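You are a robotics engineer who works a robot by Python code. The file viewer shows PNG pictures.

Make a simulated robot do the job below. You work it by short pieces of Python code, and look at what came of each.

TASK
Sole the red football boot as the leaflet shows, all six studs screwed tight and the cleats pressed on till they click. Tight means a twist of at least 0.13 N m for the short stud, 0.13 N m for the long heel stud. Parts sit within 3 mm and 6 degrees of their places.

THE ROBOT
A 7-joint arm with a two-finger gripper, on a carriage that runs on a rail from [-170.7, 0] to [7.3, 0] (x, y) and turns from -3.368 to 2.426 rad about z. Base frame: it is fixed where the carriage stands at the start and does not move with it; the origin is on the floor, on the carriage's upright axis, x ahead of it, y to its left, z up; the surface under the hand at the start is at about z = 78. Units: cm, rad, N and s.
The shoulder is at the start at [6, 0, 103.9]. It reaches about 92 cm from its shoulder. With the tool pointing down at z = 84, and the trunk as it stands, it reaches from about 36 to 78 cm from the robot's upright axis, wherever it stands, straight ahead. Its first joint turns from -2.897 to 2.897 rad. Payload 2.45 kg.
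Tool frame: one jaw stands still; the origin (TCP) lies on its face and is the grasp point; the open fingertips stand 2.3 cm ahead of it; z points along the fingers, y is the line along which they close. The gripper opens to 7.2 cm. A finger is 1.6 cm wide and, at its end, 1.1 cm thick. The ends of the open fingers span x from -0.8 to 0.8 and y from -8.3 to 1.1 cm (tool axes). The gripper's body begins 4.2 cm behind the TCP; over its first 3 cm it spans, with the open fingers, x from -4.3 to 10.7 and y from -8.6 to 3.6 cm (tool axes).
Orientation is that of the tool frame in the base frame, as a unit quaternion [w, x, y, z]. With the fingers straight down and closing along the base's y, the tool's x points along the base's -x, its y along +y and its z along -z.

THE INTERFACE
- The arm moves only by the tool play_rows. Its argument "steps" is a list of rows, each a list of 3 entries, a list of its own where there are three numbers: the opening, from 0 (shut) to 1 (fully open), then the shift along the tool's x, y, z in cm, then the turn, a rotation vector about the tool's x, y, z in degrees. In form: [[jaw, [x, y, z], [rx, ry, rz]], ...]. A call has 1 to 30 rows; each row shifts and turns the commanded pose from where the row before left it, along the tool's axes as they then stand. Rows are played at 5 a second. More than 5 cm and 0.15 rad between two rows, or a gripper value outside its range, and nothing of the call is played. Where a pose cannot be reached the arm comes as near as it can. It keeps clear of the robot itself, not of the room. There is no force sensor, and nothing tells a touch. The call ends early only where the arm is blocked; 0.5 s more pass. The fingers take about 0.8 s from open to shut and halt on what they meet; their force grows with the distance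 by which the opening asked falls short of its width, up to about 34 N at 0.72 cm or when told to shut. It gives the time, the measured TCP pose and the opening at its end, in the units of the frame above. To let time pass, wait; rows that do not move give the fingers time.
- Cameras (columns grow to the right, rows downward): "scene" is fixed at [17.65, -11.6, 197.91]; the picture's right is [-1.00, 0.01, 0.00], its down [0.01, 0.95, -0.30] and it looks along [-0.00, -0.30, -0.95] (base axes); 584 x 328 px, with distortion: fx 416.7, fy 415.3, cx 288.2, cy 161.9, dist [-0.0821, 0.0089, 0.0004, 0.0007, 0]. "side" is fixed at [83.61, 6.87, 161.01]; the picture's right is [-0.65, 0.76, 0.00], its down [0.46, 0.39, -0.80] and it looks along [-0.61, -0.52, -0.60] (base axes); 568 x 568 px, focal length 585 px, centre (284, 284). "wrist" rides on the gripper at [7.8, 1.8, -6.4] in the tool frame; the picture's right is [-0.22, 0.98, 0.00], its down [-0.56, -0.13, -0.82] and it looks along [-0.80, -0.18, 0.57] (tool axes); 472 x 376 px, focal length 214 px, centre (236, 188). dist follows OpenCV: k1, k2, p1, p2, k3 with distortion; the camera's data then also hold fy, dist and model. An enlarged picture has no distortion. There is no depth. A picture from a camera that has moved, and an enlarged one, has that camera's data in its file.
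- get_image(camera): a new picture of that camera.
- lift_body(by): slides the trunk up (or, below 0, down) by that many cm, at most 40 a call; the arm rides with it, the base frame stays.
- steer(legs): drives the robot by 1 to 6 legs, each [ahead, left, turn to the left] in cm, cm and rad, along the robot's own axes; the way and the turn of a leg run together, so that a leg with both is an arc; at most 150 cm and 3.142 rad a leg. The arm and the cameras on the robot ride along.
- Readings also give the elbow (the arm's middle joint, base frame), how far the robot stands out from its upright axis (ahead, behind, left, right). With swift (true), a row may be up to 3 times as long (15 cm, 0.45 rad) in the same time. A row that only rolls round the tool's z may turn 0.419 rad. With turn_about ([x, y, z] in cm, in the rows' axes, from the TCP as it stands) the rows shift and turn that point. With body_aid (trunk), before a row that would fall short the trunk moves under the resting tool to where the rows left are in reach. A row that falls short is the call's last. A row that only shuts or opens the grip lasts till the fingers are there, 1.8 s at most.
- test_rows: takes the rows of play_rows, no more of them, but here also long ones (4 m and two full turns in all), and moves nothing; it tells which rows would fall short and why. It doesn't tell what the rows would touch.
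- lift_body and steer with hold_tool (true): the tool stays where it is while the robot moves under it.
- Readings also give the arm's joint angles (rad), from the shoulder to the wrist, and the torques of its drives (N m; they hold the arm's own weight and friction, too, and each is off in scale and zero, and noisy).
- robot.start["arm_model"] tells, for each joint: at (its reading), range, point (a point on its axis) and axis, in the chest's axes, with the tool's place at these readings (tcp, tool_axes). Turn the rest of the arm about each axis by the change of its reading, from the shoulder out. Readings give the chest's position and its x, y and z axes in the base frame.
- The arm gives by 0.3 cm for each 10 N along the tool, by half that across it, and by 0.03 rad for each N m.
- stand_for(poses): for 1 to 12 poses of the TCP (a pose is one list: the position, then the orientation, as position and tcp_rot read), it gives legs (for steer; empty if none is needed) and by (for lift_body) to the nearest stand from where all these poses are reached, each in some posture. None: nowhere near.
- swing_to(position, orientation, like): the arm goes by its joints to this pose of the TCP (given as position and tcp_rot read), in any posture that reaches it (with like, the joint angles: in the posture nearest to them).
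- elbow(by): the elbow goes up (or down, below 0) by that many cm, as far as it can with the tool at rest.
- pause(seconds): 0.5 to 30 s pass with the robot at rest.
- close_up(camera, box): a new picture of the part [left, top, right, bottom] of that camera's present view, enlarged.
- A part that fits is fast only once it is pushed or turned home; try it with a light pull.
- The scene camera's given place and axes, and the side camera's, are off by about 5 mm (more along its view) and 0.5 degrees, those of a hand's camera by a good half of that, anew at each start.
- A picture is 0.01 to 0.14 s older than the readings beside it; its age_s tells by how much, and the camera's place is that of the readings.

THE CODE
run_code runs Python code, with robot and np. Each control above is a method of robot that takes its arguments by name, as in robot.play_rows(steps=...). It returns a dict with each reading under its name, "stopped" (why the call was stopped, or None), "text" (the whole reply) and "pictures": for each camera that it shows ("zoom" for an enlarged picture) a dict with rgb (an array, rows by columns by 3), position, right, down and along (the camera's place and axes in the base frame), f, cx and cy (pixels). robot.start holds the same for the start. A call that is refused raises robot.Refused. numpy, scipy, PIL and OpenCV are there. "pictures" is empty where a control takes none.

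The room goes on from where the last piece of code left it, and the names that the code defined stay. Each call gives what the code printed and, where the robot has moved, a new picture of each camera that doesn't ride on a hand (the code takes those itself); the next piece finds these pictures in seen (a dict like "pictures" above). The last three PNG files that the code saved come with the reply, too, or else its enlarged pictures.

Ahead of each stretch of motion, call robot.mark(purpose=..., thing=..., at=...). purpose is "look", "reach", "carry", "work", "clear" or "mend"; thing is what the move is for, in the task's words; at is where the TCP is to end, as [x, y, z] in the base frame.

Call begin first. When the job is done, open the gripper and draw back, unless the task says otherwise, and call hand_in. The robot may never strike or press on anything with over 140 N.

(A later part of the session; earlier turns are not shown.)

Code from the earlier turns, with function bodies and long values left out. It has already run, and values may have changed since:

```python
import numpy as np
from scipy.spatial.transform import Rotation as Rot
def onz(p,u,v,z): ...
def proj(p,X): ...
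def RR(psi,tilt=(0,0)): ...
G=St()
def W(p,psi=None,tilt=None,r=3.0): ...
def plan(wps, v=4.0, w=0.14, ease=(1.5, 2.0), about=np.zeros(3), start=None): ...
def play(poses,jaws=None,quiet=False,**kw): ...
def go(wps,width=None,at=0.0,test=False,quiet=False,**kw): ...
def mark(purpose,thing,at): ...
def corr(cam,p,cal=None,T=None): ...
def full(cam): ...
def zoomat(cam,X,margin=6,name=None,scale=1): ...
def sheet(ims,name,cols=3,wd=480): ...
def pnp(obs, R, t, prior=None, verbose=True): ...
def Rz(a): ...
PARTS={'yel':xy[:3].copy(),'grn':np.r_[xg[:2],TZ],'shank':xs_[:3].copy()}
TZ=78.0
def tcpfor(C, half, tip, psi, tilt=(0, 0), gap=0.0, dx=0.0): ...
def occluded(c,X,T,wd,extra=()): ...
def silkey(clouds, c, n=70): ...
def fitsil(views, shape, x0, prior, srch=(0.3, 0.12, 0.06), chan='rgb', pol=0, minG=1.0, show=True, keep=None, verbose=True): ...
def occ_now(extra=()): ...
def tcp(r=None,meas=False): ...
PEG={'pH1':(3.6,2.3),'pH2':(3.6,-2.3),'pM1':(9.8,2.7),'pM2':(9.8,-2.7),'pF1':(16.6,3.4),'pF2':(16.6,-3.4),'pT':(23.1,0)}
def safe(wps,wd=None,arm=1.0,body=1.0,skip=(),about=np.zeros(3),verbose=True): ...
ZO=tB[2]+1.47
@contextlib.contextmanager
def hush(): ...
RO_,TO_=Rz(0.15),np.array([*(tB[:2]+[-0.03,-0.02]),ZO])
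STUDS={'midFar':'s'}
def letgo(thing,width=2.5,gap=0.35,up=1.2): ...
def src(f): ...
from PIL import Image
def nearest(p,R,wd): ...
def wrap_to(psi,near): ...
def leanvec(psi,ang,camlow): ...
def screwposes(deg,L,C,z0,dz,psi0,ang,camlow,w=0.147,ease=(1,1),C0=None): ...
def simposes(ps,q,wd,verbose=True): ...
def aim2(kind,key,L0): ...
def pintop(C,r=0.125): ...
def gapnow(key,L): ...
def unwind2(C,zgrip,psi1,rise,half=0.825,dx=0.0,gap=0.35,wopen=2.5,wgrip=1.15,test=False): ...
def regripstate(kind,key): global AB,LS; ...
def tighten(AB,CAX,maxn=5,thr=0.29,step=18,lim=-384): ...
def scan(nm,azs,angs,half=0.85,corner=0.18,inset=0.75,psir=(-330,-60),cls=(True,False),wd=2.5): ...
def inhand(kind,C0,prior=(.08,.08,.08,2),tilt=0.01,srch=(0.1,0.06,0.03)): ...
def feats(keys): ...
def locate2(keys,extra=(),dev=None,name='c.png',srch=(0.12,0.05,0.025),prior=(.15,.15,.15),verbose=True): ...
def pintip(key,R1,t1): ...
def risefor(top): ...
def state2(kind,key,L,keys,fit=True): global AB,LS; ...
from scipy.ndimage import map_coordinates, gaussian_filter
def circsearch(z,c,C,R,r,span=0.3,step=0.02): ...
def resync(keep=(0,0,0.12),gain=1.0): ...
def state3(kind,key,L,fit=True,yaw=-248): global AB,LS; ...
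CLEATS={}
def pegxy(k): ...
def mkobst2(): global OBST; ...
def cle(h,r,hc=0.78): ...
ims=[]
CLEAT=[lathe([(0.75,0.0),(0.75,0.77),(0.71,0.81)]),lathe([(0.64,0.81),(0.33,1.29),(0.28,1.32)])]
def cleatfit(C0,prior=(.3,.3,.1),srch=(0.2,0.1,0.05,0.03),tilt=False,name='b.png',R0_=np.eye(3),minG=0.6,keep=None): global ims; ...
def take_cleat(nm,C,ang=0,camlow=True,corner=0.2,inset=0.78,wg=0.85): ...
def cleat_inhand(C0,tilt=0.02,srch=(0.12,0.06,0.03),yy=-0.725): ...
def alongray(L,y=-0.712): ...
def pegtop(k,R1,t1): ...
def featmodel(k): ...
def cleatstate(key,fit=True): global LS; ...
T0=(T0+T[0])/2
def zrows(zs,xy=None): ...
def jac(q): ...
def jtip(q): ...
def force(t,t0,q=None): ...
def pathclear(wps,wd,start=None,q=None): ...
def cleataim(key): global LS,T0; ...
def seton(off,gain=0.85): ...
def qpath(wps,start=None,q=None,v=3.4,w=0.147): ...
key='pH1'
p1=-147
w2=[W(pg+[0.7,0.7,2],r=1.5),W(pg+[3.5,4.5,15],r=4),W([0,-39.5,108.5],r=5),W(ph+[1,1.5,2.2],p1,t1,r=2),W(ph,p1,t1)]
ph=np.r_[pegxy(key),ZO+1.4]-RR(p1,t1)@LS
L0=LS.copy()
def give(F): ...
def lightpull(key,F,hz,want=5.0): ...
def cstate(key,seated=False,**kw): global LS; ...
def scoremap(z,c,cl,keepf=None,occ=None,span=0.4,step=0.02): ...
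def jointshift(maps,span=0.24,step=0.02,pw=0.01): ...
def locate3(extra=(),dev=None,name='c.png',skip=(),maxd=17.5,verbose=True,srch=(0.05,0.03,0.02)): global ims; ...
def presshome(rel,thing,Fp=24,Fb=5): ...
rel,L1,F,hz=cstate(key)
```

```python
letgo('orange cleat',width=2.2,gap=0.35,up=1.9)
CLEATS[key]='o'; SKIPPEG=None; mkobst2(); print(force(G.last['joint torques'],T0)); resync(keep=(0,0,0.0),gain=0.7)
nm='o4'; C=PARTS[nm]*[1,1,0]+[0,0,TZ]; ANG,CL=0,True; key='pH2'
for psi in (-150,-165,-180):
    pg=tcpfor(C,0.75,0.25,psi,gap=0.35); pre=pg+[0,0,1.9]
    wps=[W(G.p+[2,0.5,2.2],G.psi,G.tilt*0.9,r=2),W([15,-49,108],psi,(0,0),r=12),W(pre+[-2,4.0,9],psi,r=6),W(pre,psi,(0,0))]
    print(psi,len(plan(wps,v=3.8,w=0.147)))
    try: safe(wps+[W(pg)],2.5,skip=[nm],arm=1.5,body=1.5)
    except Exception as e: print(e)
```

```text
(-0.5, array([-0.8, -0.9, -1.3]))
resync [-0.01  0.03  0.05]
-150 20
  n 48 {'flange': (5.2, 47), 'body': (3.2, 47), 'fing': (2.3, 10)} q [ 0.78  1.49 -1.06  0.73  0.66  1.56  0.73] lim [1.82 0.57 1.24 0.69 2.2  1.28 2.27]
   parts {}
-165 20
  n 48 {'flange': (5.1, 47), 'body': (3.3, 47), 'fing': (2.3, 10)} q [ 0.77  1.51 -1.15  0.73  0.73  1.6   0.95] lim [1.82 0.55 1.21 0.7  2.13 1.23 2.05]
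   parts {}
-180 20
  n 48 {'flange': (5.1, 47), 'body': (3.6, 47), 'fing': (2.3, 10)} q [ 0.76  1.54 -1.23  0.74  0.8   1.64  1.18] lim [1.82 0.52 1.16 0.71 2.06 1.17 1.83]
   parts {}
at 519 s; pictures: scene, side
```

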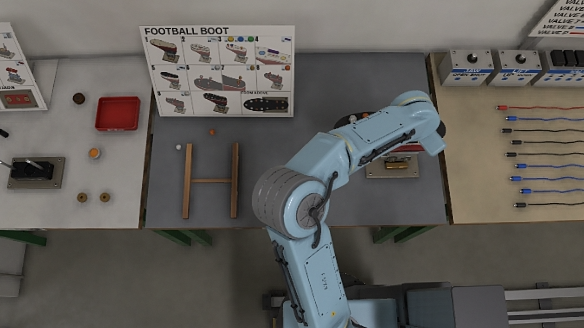

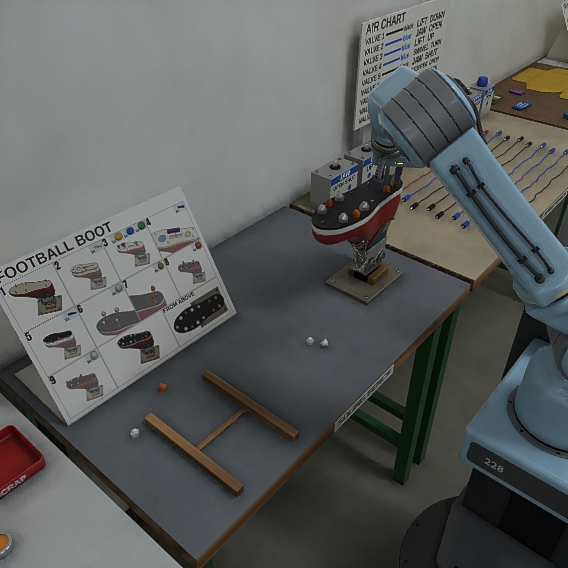

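```python
psi=-172
pg=tcpfor(C,0.75,0.25,psi,gap=0.35); pre=pg+[0,0,1.9]
wps=[W(G.p+[2,0.5,2.2],G.psi,G.tilt*0.9,r=2),W([15,-49,108],psi,(0,0),r=12),W(pre+[-2,4.0,9],psi,r=6),W(pre,psi,(0,0))]
safe(wps+[W(pg)],2.5,skip=[nm],arm=1.5,body=1.5,verbose=False)
mark('reach','orange cleat',pg); go(wps,width=2.5,v=3.8,w=0.147,ease=(1.5,3.5))
def findcleat(C,R0_=np.eye(3)):
    dv=tcp(meas=True)[0]-G.p; C0=C-dv; cl=[a@R0_.T+C0 for a in CLEAT]; P=np.vstack(cl)
    z=zoomat('wrist',np.vstack([P[::3]+d for d in ([.4,.4,0],[-.4,-.4,0],[.4,-.4,0],[-.4,.4,0])]),6); c=corr('wrist',z)
    S,a,X0=scoremap(z,c,cl,None,occ_now(),span=0.6); i,j=np.unravel_index(S.argmax(),S.shape)
    C1=C0+onz(c,*(proj(c,X0)[0]+[a[i],a[j]]),X0[2])-X0
    x=cleatfit(C1,prior=(.15,.15,.08),srch=(0.08,0.04,0.025),R0_=R0_); print('dev',np.round(dv,2),'found-expected',np.round(x-C0,2)); return x
x=findcleat(C)
```

```text
t 523.5 pos [ 39.74 -62.48  82.38] err [-0.07 -0.34 -0.07] rot err [-0.01  0.11  0.15] w 2.51 stopped None
   q [0.775, 1.497, -1.185, 0.73, 0.735, 1.642, 1.051] tq [-0.09, -32.09, -6.13, -3.81, -0.01, -0.04, 0.11] elbow [32.46, -30.82, 105.67] chest [-0.02, 0.0, 104.07]
  fit [ 39.731 -60.858  78.095] med 0.19 [(41, 41)]
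dev [-0.08 -0.29 -0.17] found-expected [-0.   -0.1  -0.07]
at 523 s; pictures: scene, side, b.png
```

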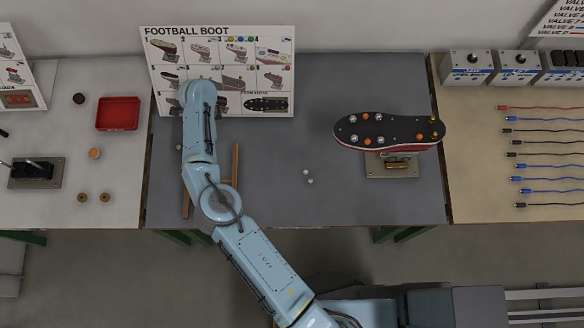

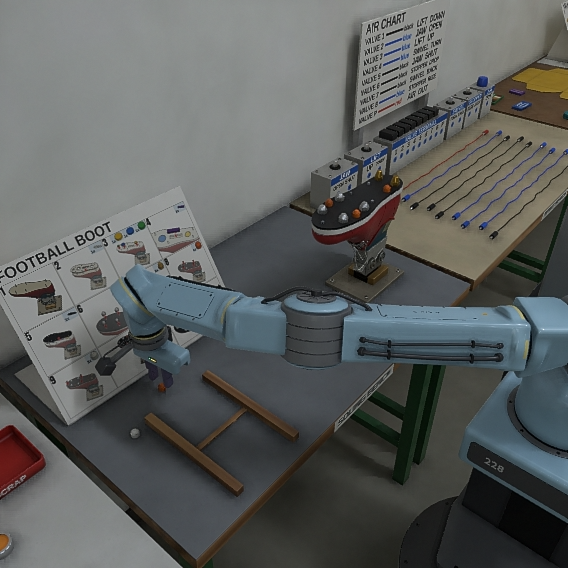

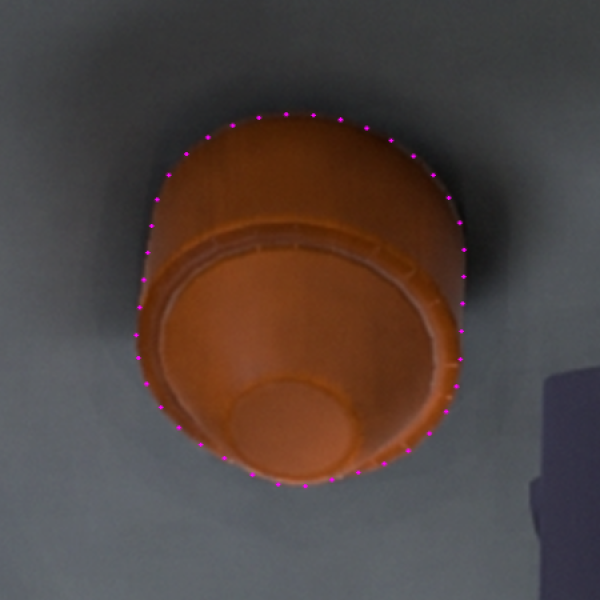

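```python
Cs=x[:3].copy(); take_cleat(nm,Cs,corner=0.27,wg=0.7); LS,x=cleat_inhand(Cs,yy=-0.70,tilt=0.004)
assert 1.2<G.last['width']<1.5 and abs(LS[0])<0.3 and 2.4<LS[2]<2.8
SKIPPEG=key; mkobst2()
p1=-178; ph=np.r_[pegxy(key),ZO+1.5]-RR(p1)@LS; pg=G.p.copy()
w2=[W(pg+[-0.3,0.6,4],r=2),W(pg+[-6,5,14],r=6),W([12,-53.5,109],p1,r=8),W(ph+[1.5,0,2.4],p1,r=2.5),W(ph,p1,(0,0))]
q=safe(w2,arm=1.5,body=1.5); print(len(plan(w2,v=3.8,w=0.147,ease=(2,3.5))))
mark('carry','orange cleat',ph-[0,0,1.5]); go(w2,v=3.8,w=0.147,ease=(2,3.5))
L0=LS.copy(); off=cleataim(key); print(L0,LS,alongray(LS,-0.69))
```

```text
t 525.5 pos [ 39.72 -61.88  80.67] err [-0.13 -0.16  0.  ] rot err [-0.01  0.11  0.15] w 1.35 stopped None
   q [0.757, 1.511, -1.171, 0.766, 0.757, 1.6, 1.051] tq [0.38, -31.34, -6.7, -3.88, -0.03, 0.01, 0.08] elbow [32.97, -30.66, 104.84] chest [-0.02, 0.0, 104.07]
  fit [ 39.701 -60.98   77.819   0.      0.   ] med 0.12 [(17, 41)]
in tool [-0.038 -0.756  2.846] [0.01 0.  ]
Traceback (most recent call last):
  File "code188", line 2, in <module>
    assert 1.2<G.last['width']<1.5 and abs(LS[0])<0.3 and 2.4<LS[2]<2.8
           ^^^^^^^^^^^^^^^^^^^^^^^^^^^^^^^^^^^^^^^^^^^^^^^^^^^^^^^^^^^^
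AssertionError
at 526 s; pictures: scene, side, b.png
```

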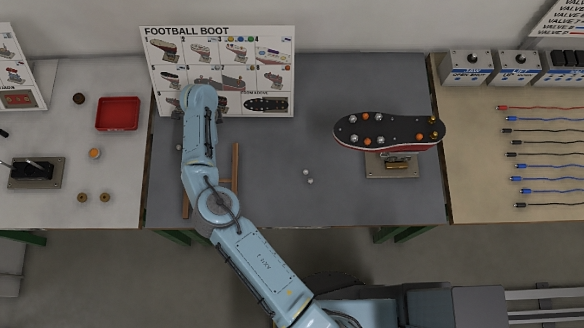

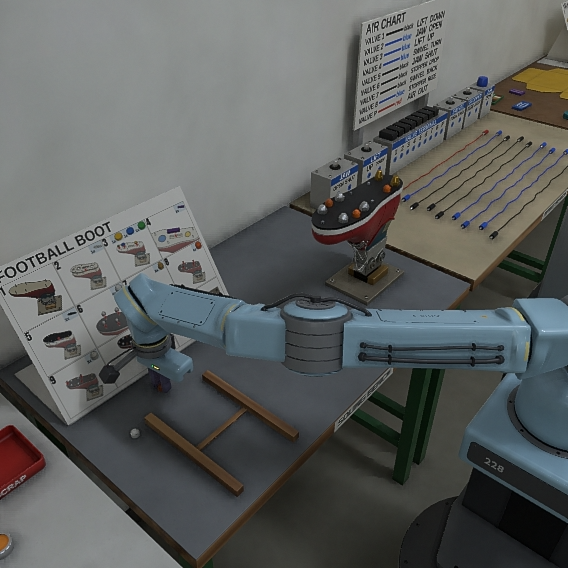

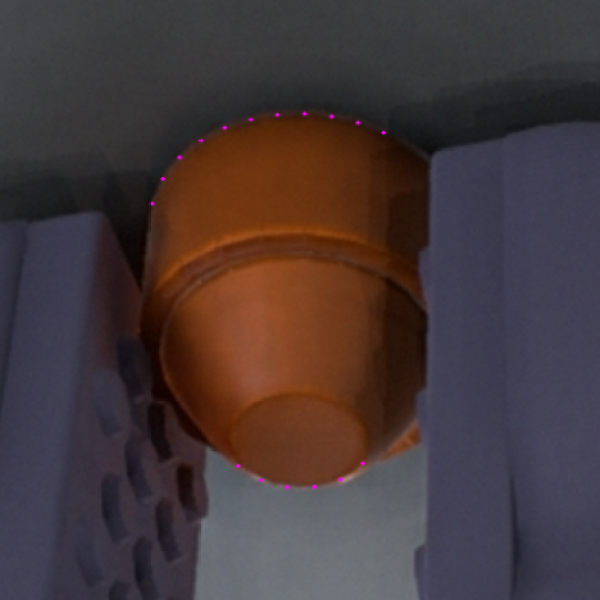

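```python
LS=alongray(LS,-0.725); print(LS)
SKIPPEG=key; mkobst2()
p1=-178; ph=np.r_[pegxy(key),ZO+1.5]-RR(p1)@LS; pg=G.p.copy()
w2=[W(pg+[-0.3,0.6,4],r=2),W(pg+[-6,5,14],r=6),W([12,-53.5,109],p1,r=8),W(ph+[1.5,0,2.4],p1,r=2.5),W(ph,p1,(0,0))]
q=safe(w2,arm=1.5,body=1.5); print(len(plan(w2,v=3.8,w=0.147,ease=(2,3.5))))
mark('carry','orange cleat',ph-[0,0,1.5]); go(w2,v=3.7,w=0.147,ease=(2,3.5))
L0=LS.copy(); off=cleataim(key); print(L0,LS,alongray(LS,-0.69))
```

```text
[ 0.056 -0.725  2.734]
  n 48 {'body': (4.7, 0), 'fing': (1.9, 47)} q [ 1.39  0.91 -1.15  1.33  0.31  1.67  0.09] lim [1.47 0.58 1.27 0.77 2.12 1.15 1.97]
   parts {}
22
t 530.2 pos [-16.05 -54.46 106.32] err [-0.1   0.08 -0.05] rot err [0.11 0.   0.06] w 1.33 stopped None
   q [1.389, 0.913, -1.15, 1.337, 0.316, 1.674, 0.086] tq [-0.01, -24.37, -7.42, -7.03, -0.08, -0.14, 0.09] elbow [8.48, -32.93, 127.42] chest [-0.03, 0.0, 104.07]
  fit [-15.928 -53.82  103.617   0.      0.   ] med 0.08 [(17, 41)]
in tool [ 0.05  -0.714  2.756] [0.004 0.002]
   {'pH1': array([-0.021,  0.014]), 'pH2': array([-0.014,  0.004]), 'pM1': array([-0.007,  0.004])}
  feats ['pH1', 'pH2', 'pM1'] res [0.4 0.2 0.2] shift [ 0.055 -0.066 -0.016] dev [-0.06  0.07  0.03]
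peg [-15.865 -53.878 102.623] cleat-seat [-0.063  0.058  1.494]
[ 0.056 -0.725  2.734] [ 0.05  -0.714  2.756] [ 0.123 -0.69   2.669]
at 530 s; pictures: scene, side, b.png, c.png
```

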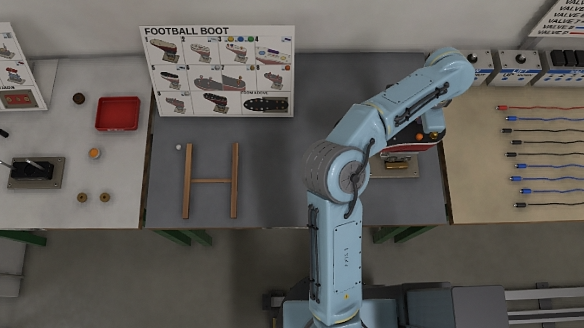

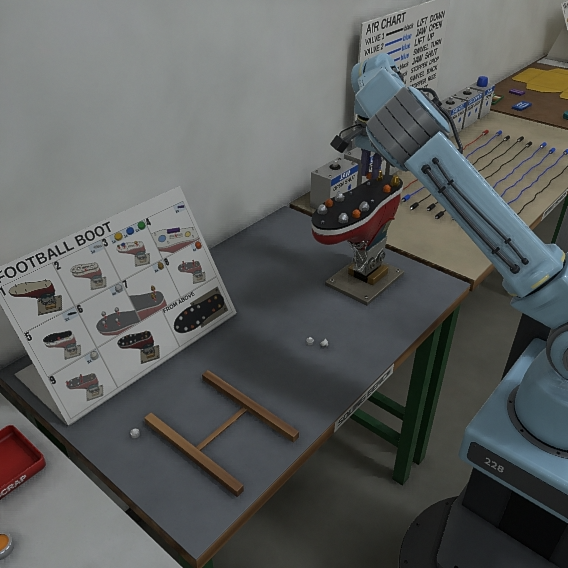

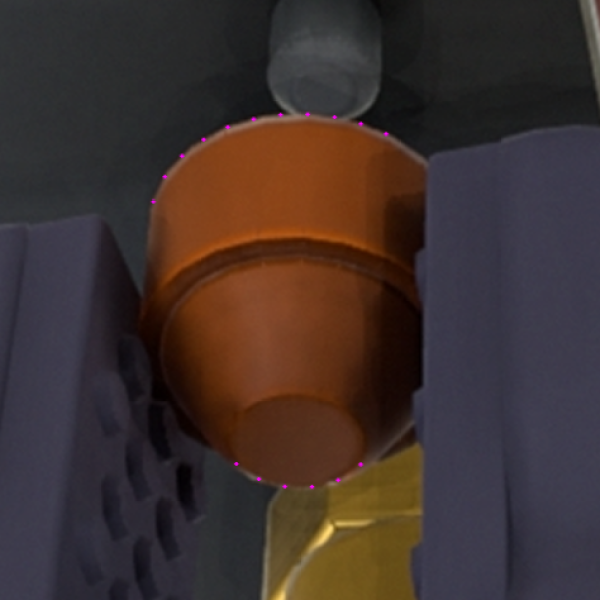

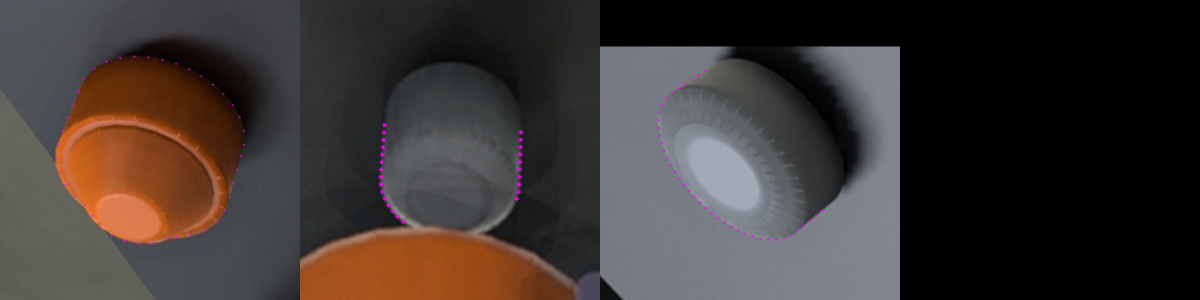

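```python
LS=alongray(LS,-0.706)
seton(off+[0.025,-0.008,0.03]); rel,L1,F,hz=cstate(key)
assert np.abs(rel[:2]).max()<0.11 and rel[2]<0.3
presshome(rel,'orange cleat'); rel,L1,F,hz=cstate(key)
```

```text
feats ['pH1', 'pM1'] res [0.2 0.1] shift [ 0.03  -0.017 -0.148] dev [-0.02  0.02  0.16]
  fit [-15.855 -53.878 102.175   0.     -0.   ] med 0.1 [(17, 41)]
in tool [ 0.094 -0.696  2.694] [ 0.005 -0.006]
  cleat-seat [ 0.039 -0.051  0.181]  (old L) [ 0.018 -0.042  0.147] F (-1.3, array([ 0.2, -1.8, -1.5])) hand z 2.874
  feats ['pH1', 'pM1'] res [0.3 0.2] shift [ 0.071 -0.06  -0.16 ] dev [-0.07  0.07  0.16]
  fit [-15.868 -53.871 101.969   0.     -0.   ] med 0.09 [(15, 41)]
in tool [ 0.1   -0.669  2.57 ] [ 0.021 -0.009]
  cleat-seat [-0.014 -0.003 -0.014]  (old L) [-0.042  0.034 -0.171] F (-1.3, array([-0.3, -2.9, -1.8])) hand z 2.554
at 533 s; pictures: scene, side, c.png, b.png
```

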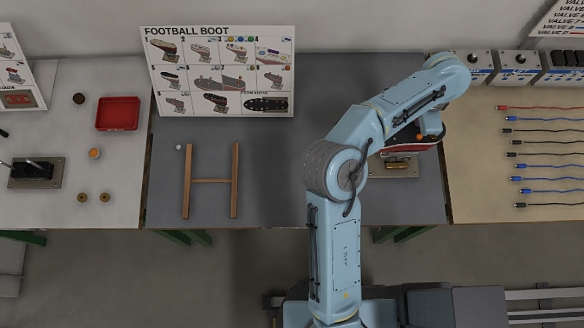

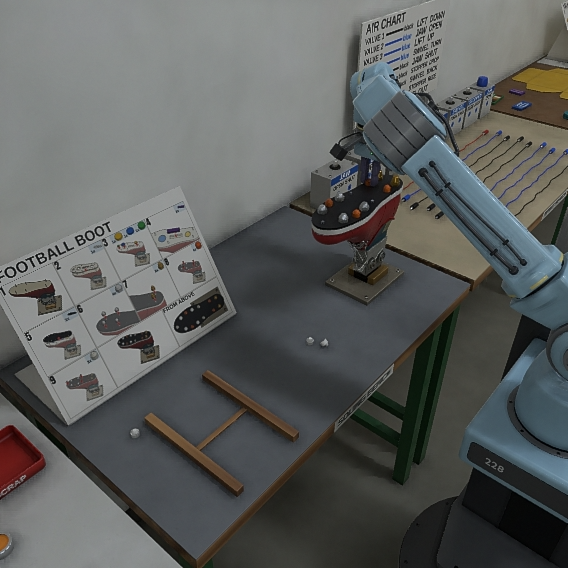

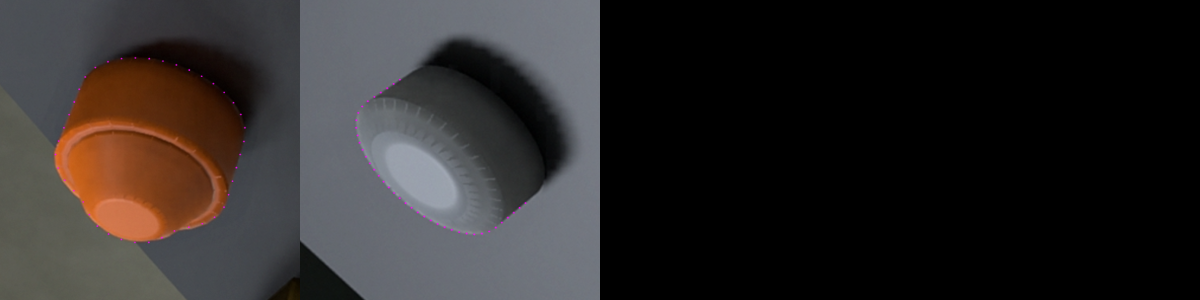

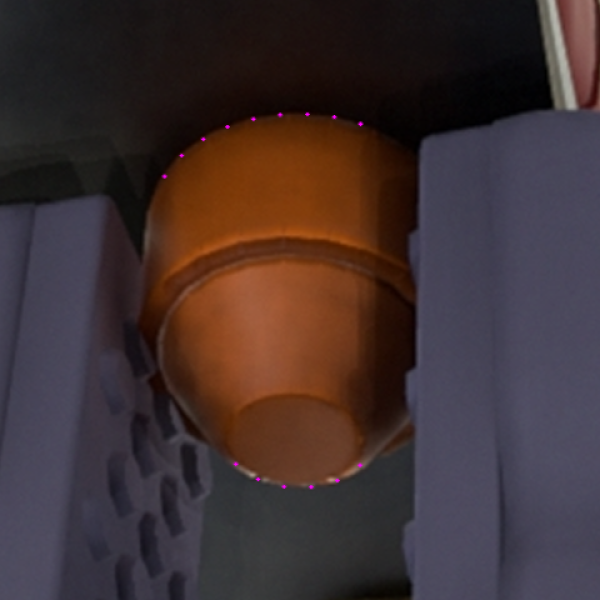

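```python
LS=L1.copy(); rel,F1,rose=lightpull(key,F,hz)
box=np.array([[9.0,-49,78],[12.5,-49,78],[8.5,-43.5,78],[12.5,-43.5,80]])
zs=zoomat('side',box,8); zc_=zoomat('scene',box,8)
sheet([Image.fromarray(zs['rgb']),Image.fromarray(zc_['rgb'])] if False else [zs['rgb'],zc_['rgb']],'a.png',cols=2,wd=600)
```

```text
feats ['pH1', 'pM1'] res [0.2 0.1] shift [ 0.074 -0.06   0.029] dev [-0.07  0.06 -0.02]
  fit [-15.851 -53.873 102.173   0.     -0.   ] med 0.06 [(15, 41)]
in tool [ 0.11  -0.668  2.555] [ 0.006 -0.005]
  cleat-seat [-0.002 -0.003  0.003]  (old L) [-0.012 -0.003 -0.013] F (0.5, array([-2.3, -3.5, -0.8])) hand z 2.556
pull [0.   0.   0.19] hand rose 0.001 F 0.5
at 534 s; pictures: scene, side, c.png, b.png, a.png
```

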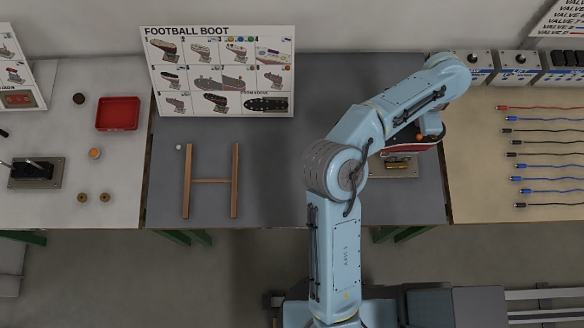

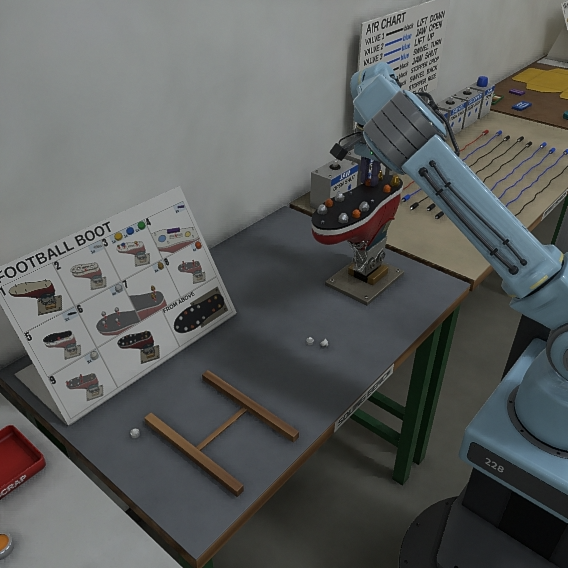

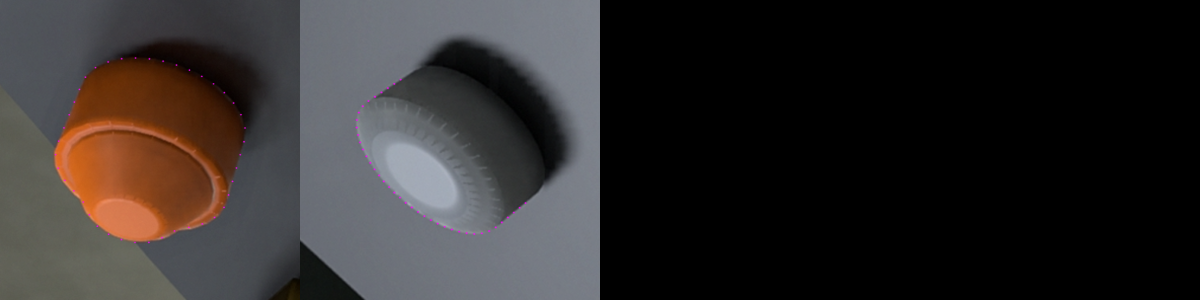

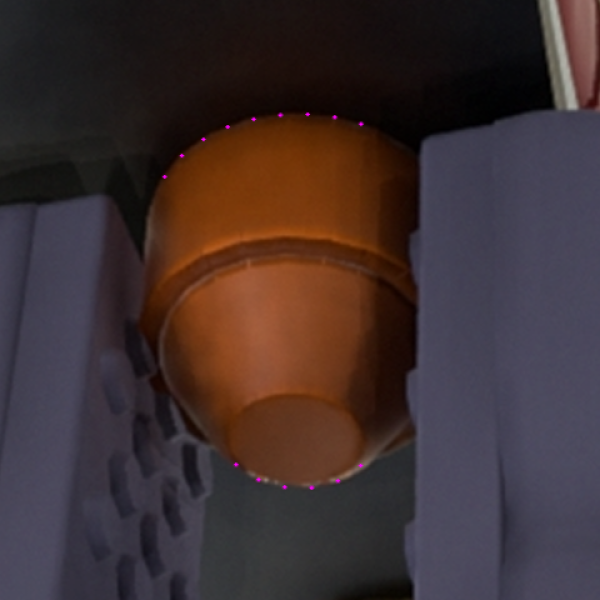

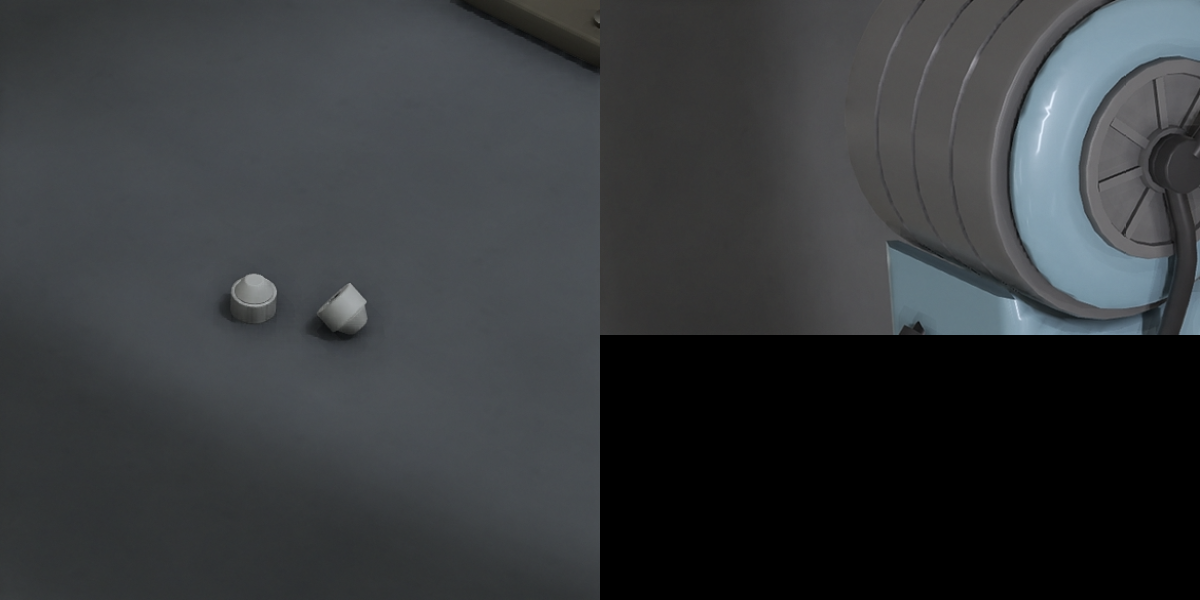

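```python
print(T0,[l[3]['joint torques'] for l in G.log[-3:]])
rel,F1,rose=lightpull(key,2.0,2.556)
print(G.last['joint torques'])
```

```text
[ -0.01 -24.37  -7.42  -7.03  -0.08  -0.14   0.09] [[-0.14, -23.47, -6.67, -7.57, 0.21, 0.03, 0.14], [0.02, -23.72, -6.4, -7.65, 0.36, -0.16, 0.11], [0.68, -24.02, -7.48, -7.9, 0.27, -0.55, 0.09]]
  feats ['pH1', 'pM1'] res [0.1 0.1] shift [ 0.066 -0.064  0.12 ] dev [-0.07  0.09 -0.13]
  fit [-15.854 -53.876 102.259   0.     -0.   ] med 0.05 [(15, 41)]
in tool [ 0.108 -0.671  2.557] [ 0.007 -0.005]
  cleat-seat [ 0.002 -0.    -0.001]  (old L) [-0.006 -0.003 -0.014] F (3.0, array([-2.6, -3.8,  1.5])) hand z 2.556
pull [0.   0.   0.09] hand rose 0.0 F 3.0
[0.88, -25.22, -8.22, -8.35, 0.33, -0.61, 0.09]
at 534 s; pictures: scene, side, c.png, b.png
```

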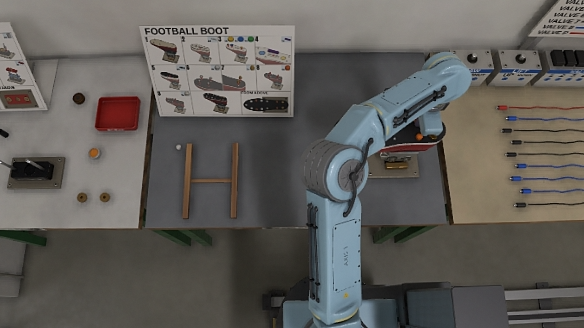

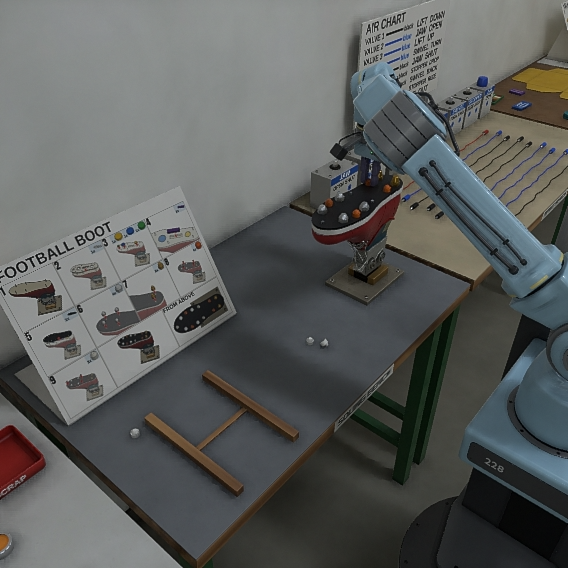

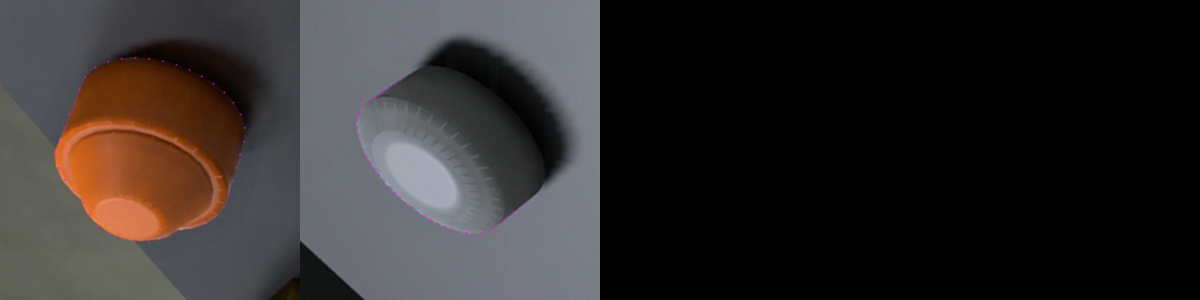

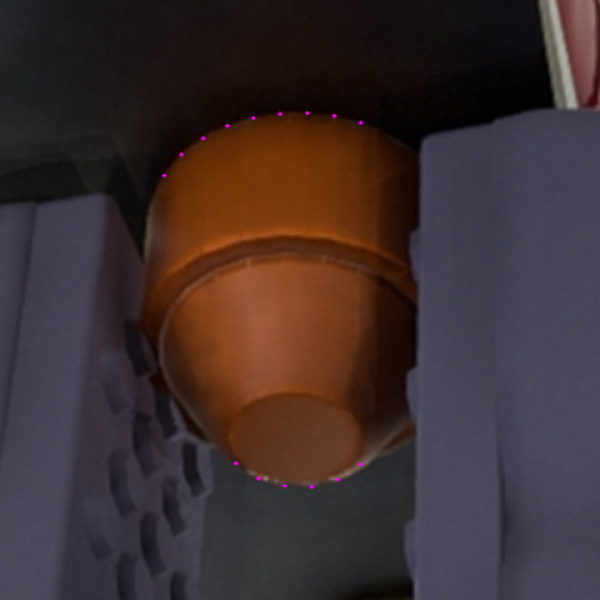

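```python
play([(G.p+np.array([0.04,0.055,0.09])*s,G.psi,G.tilt.copy()) for s in (0.5,1)],quiet=True); rel,L1,F,hz=cstate(key); print(G.last['joint torques'])
```

```text
feats ['pH1', 'pM1'] res [0.1 0.1] shift [ 0.104 -0.009  0.205] dev [-0.09 -0.01 -0.19]
  fit [-15.819 -53.82  102.346   0.     -0.   ] med 0.08 [(15, 41)]
in tool [ 0.107 -0.671  2.56 ] [ 0.004 -0.004]
  cleat-seat [-0.001 -0.001  0.001]  (old L) [-0.007 -0.003 -0.009] F (4.7, array([-0.8, -3.6,  3.9])) hand z 2.56
[-0.3, -26.09, -8.45, -8.92, 0.49, -0.26, 0.13]
at 535 s; pictures: scene, side, c.png, b.png
```

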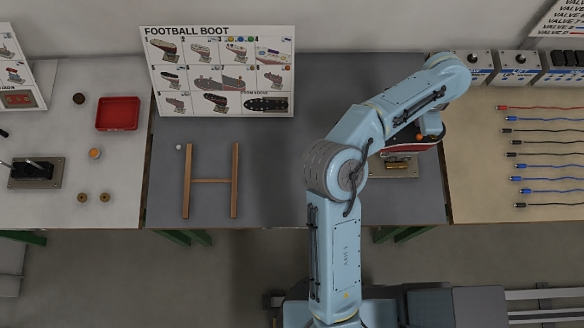

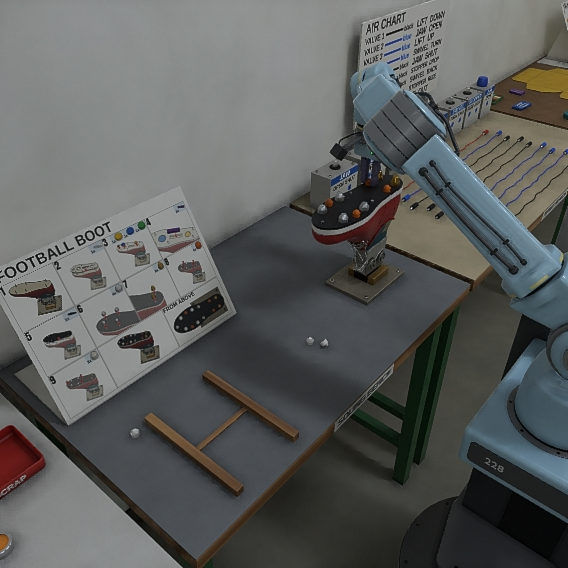

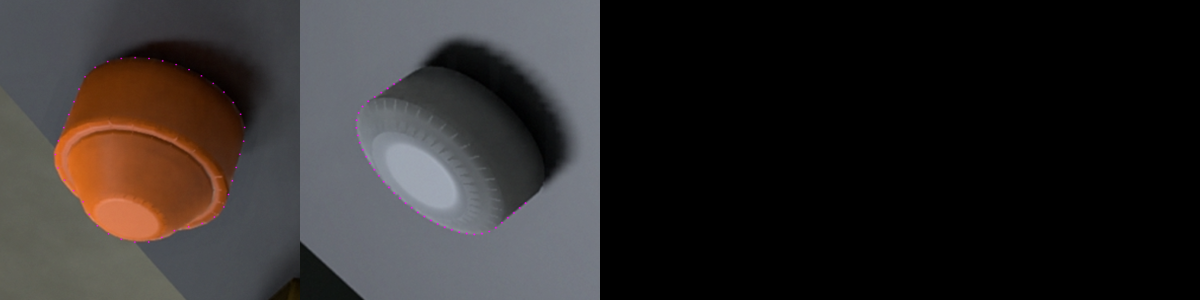

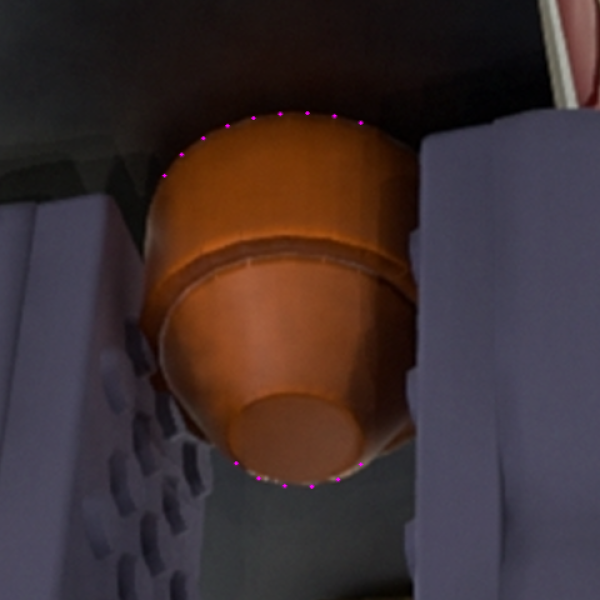

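```python
letgo('orange cleat',width=2.2,gap=0.35,up=1.9)
CLEATS[key]='o'; SKIPPEG=None; mkobst2(); print(force(G.last['joint torques'],T0)); resync(keep=(0,0,0.0),gain=0.7)
scan('w1',(-65,-45,-25,-10),(0,8,14),half=0.75,cls=(True,),wd=2.3)
scan('w1',(75,95,115),(0,8),half=0.75,cls=(True,),wd=2.3,psir=(-200,160))
zs=robot.close_up(camera='side',box=[298,322,338,362])['pictures']['zoom']; Image.fromarray(zs['rgb']).resize((800,800)).save('a.png')
```

```text
(-0.9, array([-0.7, -0.2, -1.1]))
resync [-0.06  0.04 -0.1 ]
-65 True 0 -245 {'fore': 0.7, 'wrist': 0.6, 'flange': 1.5} 0.52 0.0   parts {'w3': 1.5}
-65 True 8 -245 {'fore': 1.5, 'wrist': 1.6, 'flange': 2.2} 0.49 0.0   parts {'w3': 1.5}
-65 True 14 -245 {'fore': 2.4, 'wrist': 2.5, 'flange': 3.1} 0.47 0.0   parts {'w3': 1.5}
-45 True 0 -225 {'fore': 0.8, 'wrist': 0.9, 'flange': 1.6} 0.61 0.0   parts {'w3': 1.1}
-45 True 8 -225 {'fore': 2.5, 'wrist': 2.6, 'flange': 3.2} 0.56 0.0   parts {'w3': 1.1}
-45 True 14 -225 {'fore': 4.0, 'wrist': 4.0, 'flange': 4.6} 0.52 0.0   parts {'w3': 1.1}
-25 True 0 -205 {'fore': 1.0, 'wrist': 1.2, 'flange': 1.8} 0.66 0.0   parts {'w3': 0.6}
-25 True 8 -205 {'fore': 3.4, 'wrist': 3.4, 'flange': 4.0} 0.63 0.0   parts {'w3': 0.6}
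-25 True 14 -205 {} 0.59 0.0   parts {'w3': 0.6}
-10 True 0 -190 {'fore': 1.2, 'wrist': 1.4, 'flange': 2.0} 0.67 0.0   parts {'w3': 0.0}
-10 True 8 -190 {'fore': 3.9, 'wrist': 4.0, 'flange': 4.5} 0.7 0.0   parts {'w3': 0.0}
-10 True 14 -190 {} 0.65 0.0   parts {'w3': 0.0}
75 True 0 -105 {'fore': 2.6, 'wrist': 2.5, 'flange': 3.4} 0.65 0.0   parts {'w3': 0.6}
75 True 8 -105 {'fore': 4.4, 'wrist': 4.5} 0.55 0.0   parts {'w3': 0.4}
95 True 0 -85 {'fore': 2.7, 'wrist': 2.5, 'flange': 3.5} 0.63 0.0   parts {'w3': 1.1}
95 True 8 -85 {'fore': 3.8, 'wrist': 3.9, 'flange': 4.6} 0.53 0.0   parts {'w3': 0.9}
115 True 0 -65 {'fore': 2.8, 'wrist': 2.5, 'flange': 3.6} 0.62 0.0   parts {'w3': 1.6}
115 True 8 -65 {'fore': 3.0, 'wrist': 3.2, 'flange': 3.8} 0.52 0.0   parts {'w3': 1.4}
at 536 s; pictures: scene, side, a.png
```

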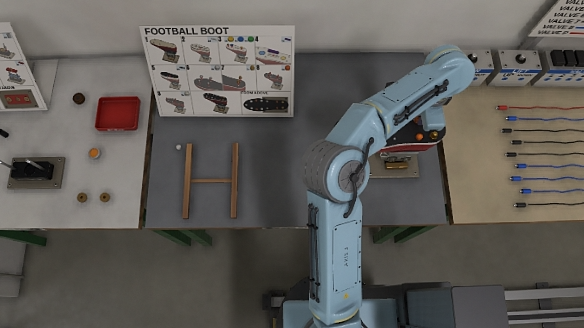

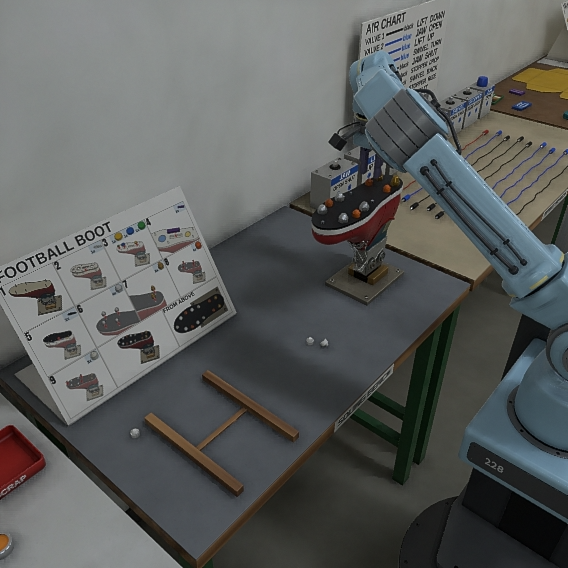

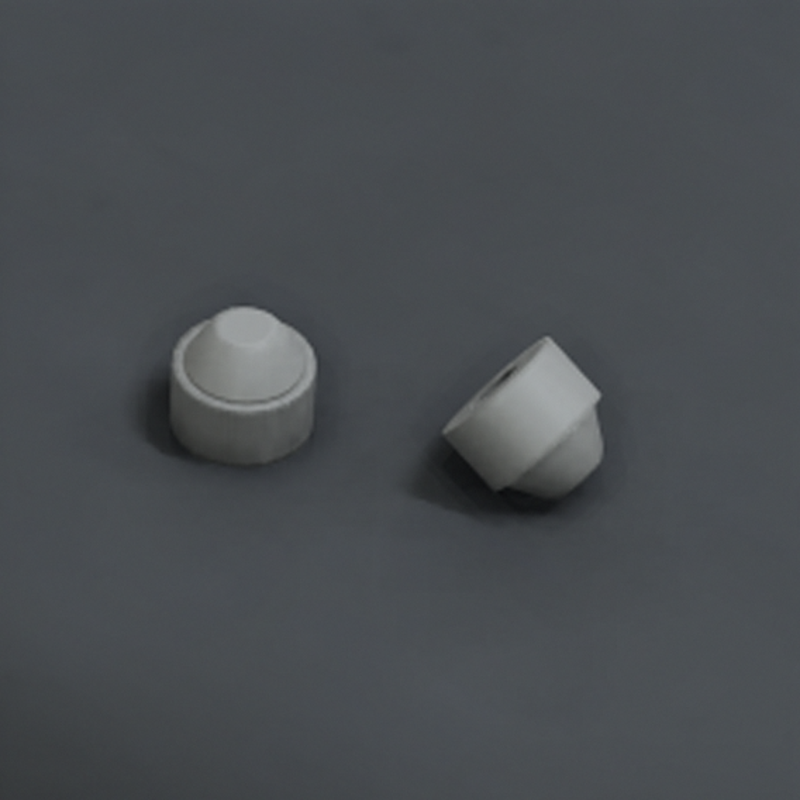

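```python
def lieR(az,al): return Rz(az)@Rot.from_euler('y',90+al,degrees=True).as_matrix()
def lieclouds(x): return [a@lieR(x[3],x[4]).T+x[:3] for a in CLEAT]
zs=robot.close_up(camera='side',box=[272,296,367,391])['pictures']['zoom']; zs['cam']='side'; cs=corr('side',zs)
ims=[]
xw1=fitsil([(zs,cs)],lambda x:[a+x[:3] for a in CLEAT],[11.15,-47.67,78],[.3,.3,.02],srch=(0.25,0.12,0.06))
best=[]
for al in (25,33,41):
    x=fitsil([(zs,cs)],lambda x:lieclouds([*x[:2],TZ-np.vstack(lieclouds([0,0,0,x[2],x[3]]))[:,2].min(),x[2],x[3]]),[9.87,-45.45,90,al],[.4,.4,20,20],srch=(0.3,0.15,0.08,0.05))
sheet(ims,'a.png',cols=4,wd=300)
```

```text
fit [ 11.102 -47.699  77.999] med 0.21 [(39, 39)]
  fit [  9.89  -45.355  89.205  27.373] med 0.12 [(45, 45)]
  fit [  9.91  -45.338  93.925  34.02 ] med 0.14 [(45, 45)]
  fit [  9.91  -45.338  93.899  34.031] med 0.16 [(45, 45)]
at 536 s; pictures: a.png
```

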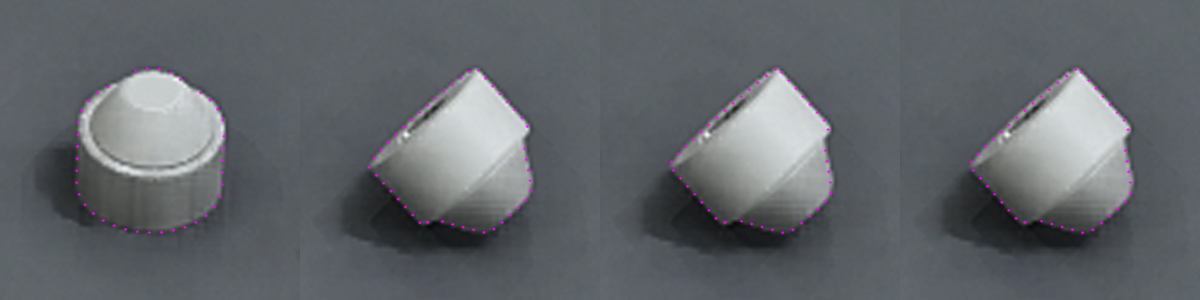

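```python
nm='w1'; C=PARTS[nm]*[1,1,0]+[0,0,TZ]; psi=-78; key='pM2'
pg=tcpfor(C,0.75,0.25,psi,gap=0.35); pre=pg+[0,0,2.0]
for v1,v2 in (([13,-47],[1.5,1]),([15,-46],[2.5,1.5]),([16,-45],[3,2])):
    wps=[W(G.p+[2,0.5,2.0],G.psi+5,r=2),W([*v1,108.5],psi-20,r=7),W(pre+[*v2,9],psi,r=5),W(pre,psi,(0,0))]
    print(v1,v2,len(plan(wps,v=3.7,w=0.147)),pathclear(wps+[W(pg)],2.4))
```

```text
[13, -47] [1.5, 1] 18 (np.float64(2.5), np.float64(0.5))
[15, -46] [2.5, 1.5] 18 (np.float64(2.5), np.float64(1.3))
[16, -45] [3, 2] 18 (np.float64(2.5), np.float64(1.7))
at 536 s; pictures: none, as the robot has not moved
```

```python
wps=[W(G.p+[2,0.5,2.0],G.psi+5,r=2),W([17,-44.5,108.5],psi-20,r=7),W(pre+[3.8,2.6,7.5],psi,r=4),W(pre,psi,(0,0))]
print(len(plan(wps,v=3.7,w=0.147))); safe(wps+[W(pg)],2.4,skip=[nm],arm=1.5,body=1.8)
mark('reach','white cleat',pg); go(wps,width=2.5,v=3.6,w=0.147,ease=(1.5,3.5))
x=findcleat(C); Cs=x[:3].copy()
Image.fromarray(robot.get_image(camera='wrist')['pictures']['wrist']['rgb']).resize((944,752)).save('a.png')
sh=Cs-xw1[:3]; print('shift',sh)
x0=np.array([9.9,-45.345,0,92,36]); x0[2]=TZ-np.vstack(lieclouds([0,0,0,92,36]))[:,2].min(); x0[:3]+=sh
zw3=zoomat('wrist',np.vstack(lieclouds(x0))[::3],25); cw3=corr('wrist',zw3); ims=[]
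x3=fitsil([(zw3,cw3,occ_now())],lieclouds,x0,[.2,.2,.05,8,5],srch=(0.2,0.1,0.05,0.03),minG=0.6); sheet(ims,'c.png',cols=1,wd=600); print(x3[:3]-sh)
```

```text
19
  n 41 {'fore': (2.8, 40), 'wrist': (2.5, 40), 'flange': (3.6, 40), 'body': (2.5, 34), 'fing': (2.0, 0)} q [ 1.08  0.92 -0.5   1.94  0.73  0.6  -1.  ] lim [1.5  1.14 1.4  0.56 2.13 1.16 2.  ]
   parts {'w3': 1.2}
t 540.3 pos [ 12.43 -47.46  82.67] err [ 0.21 -0.02  0.12] rot err [-0.02  0.16 -0.07] w 2.48 stopped None
   q [1.061, 0.883, -0.52, 1.939, 0.665, 0.632, -0.958] tq [0.82, -22.51, -4.13, -4.78, -0.05, -0.26, 0.03] elbow [20.78, -30.26, 126.83] chest [-0.06, -0.04, 103.9]
  fit [ 11.009 -47.644  77.896] med 0.25 [(40, 40)]
dev [ 0.16 -0.1   0.08] found-expected [ 0.02 -0.07 -0.03]
shift [-0.093  0.055 -0.103]
  fit [  9.798 -45.238  78.969  96.04   35.092] med 0.11 [(45, 45)]
[  9.891 -45.293  79.072]
at 540 s; pictures: scene, side, b.png, a.png, c.png
```

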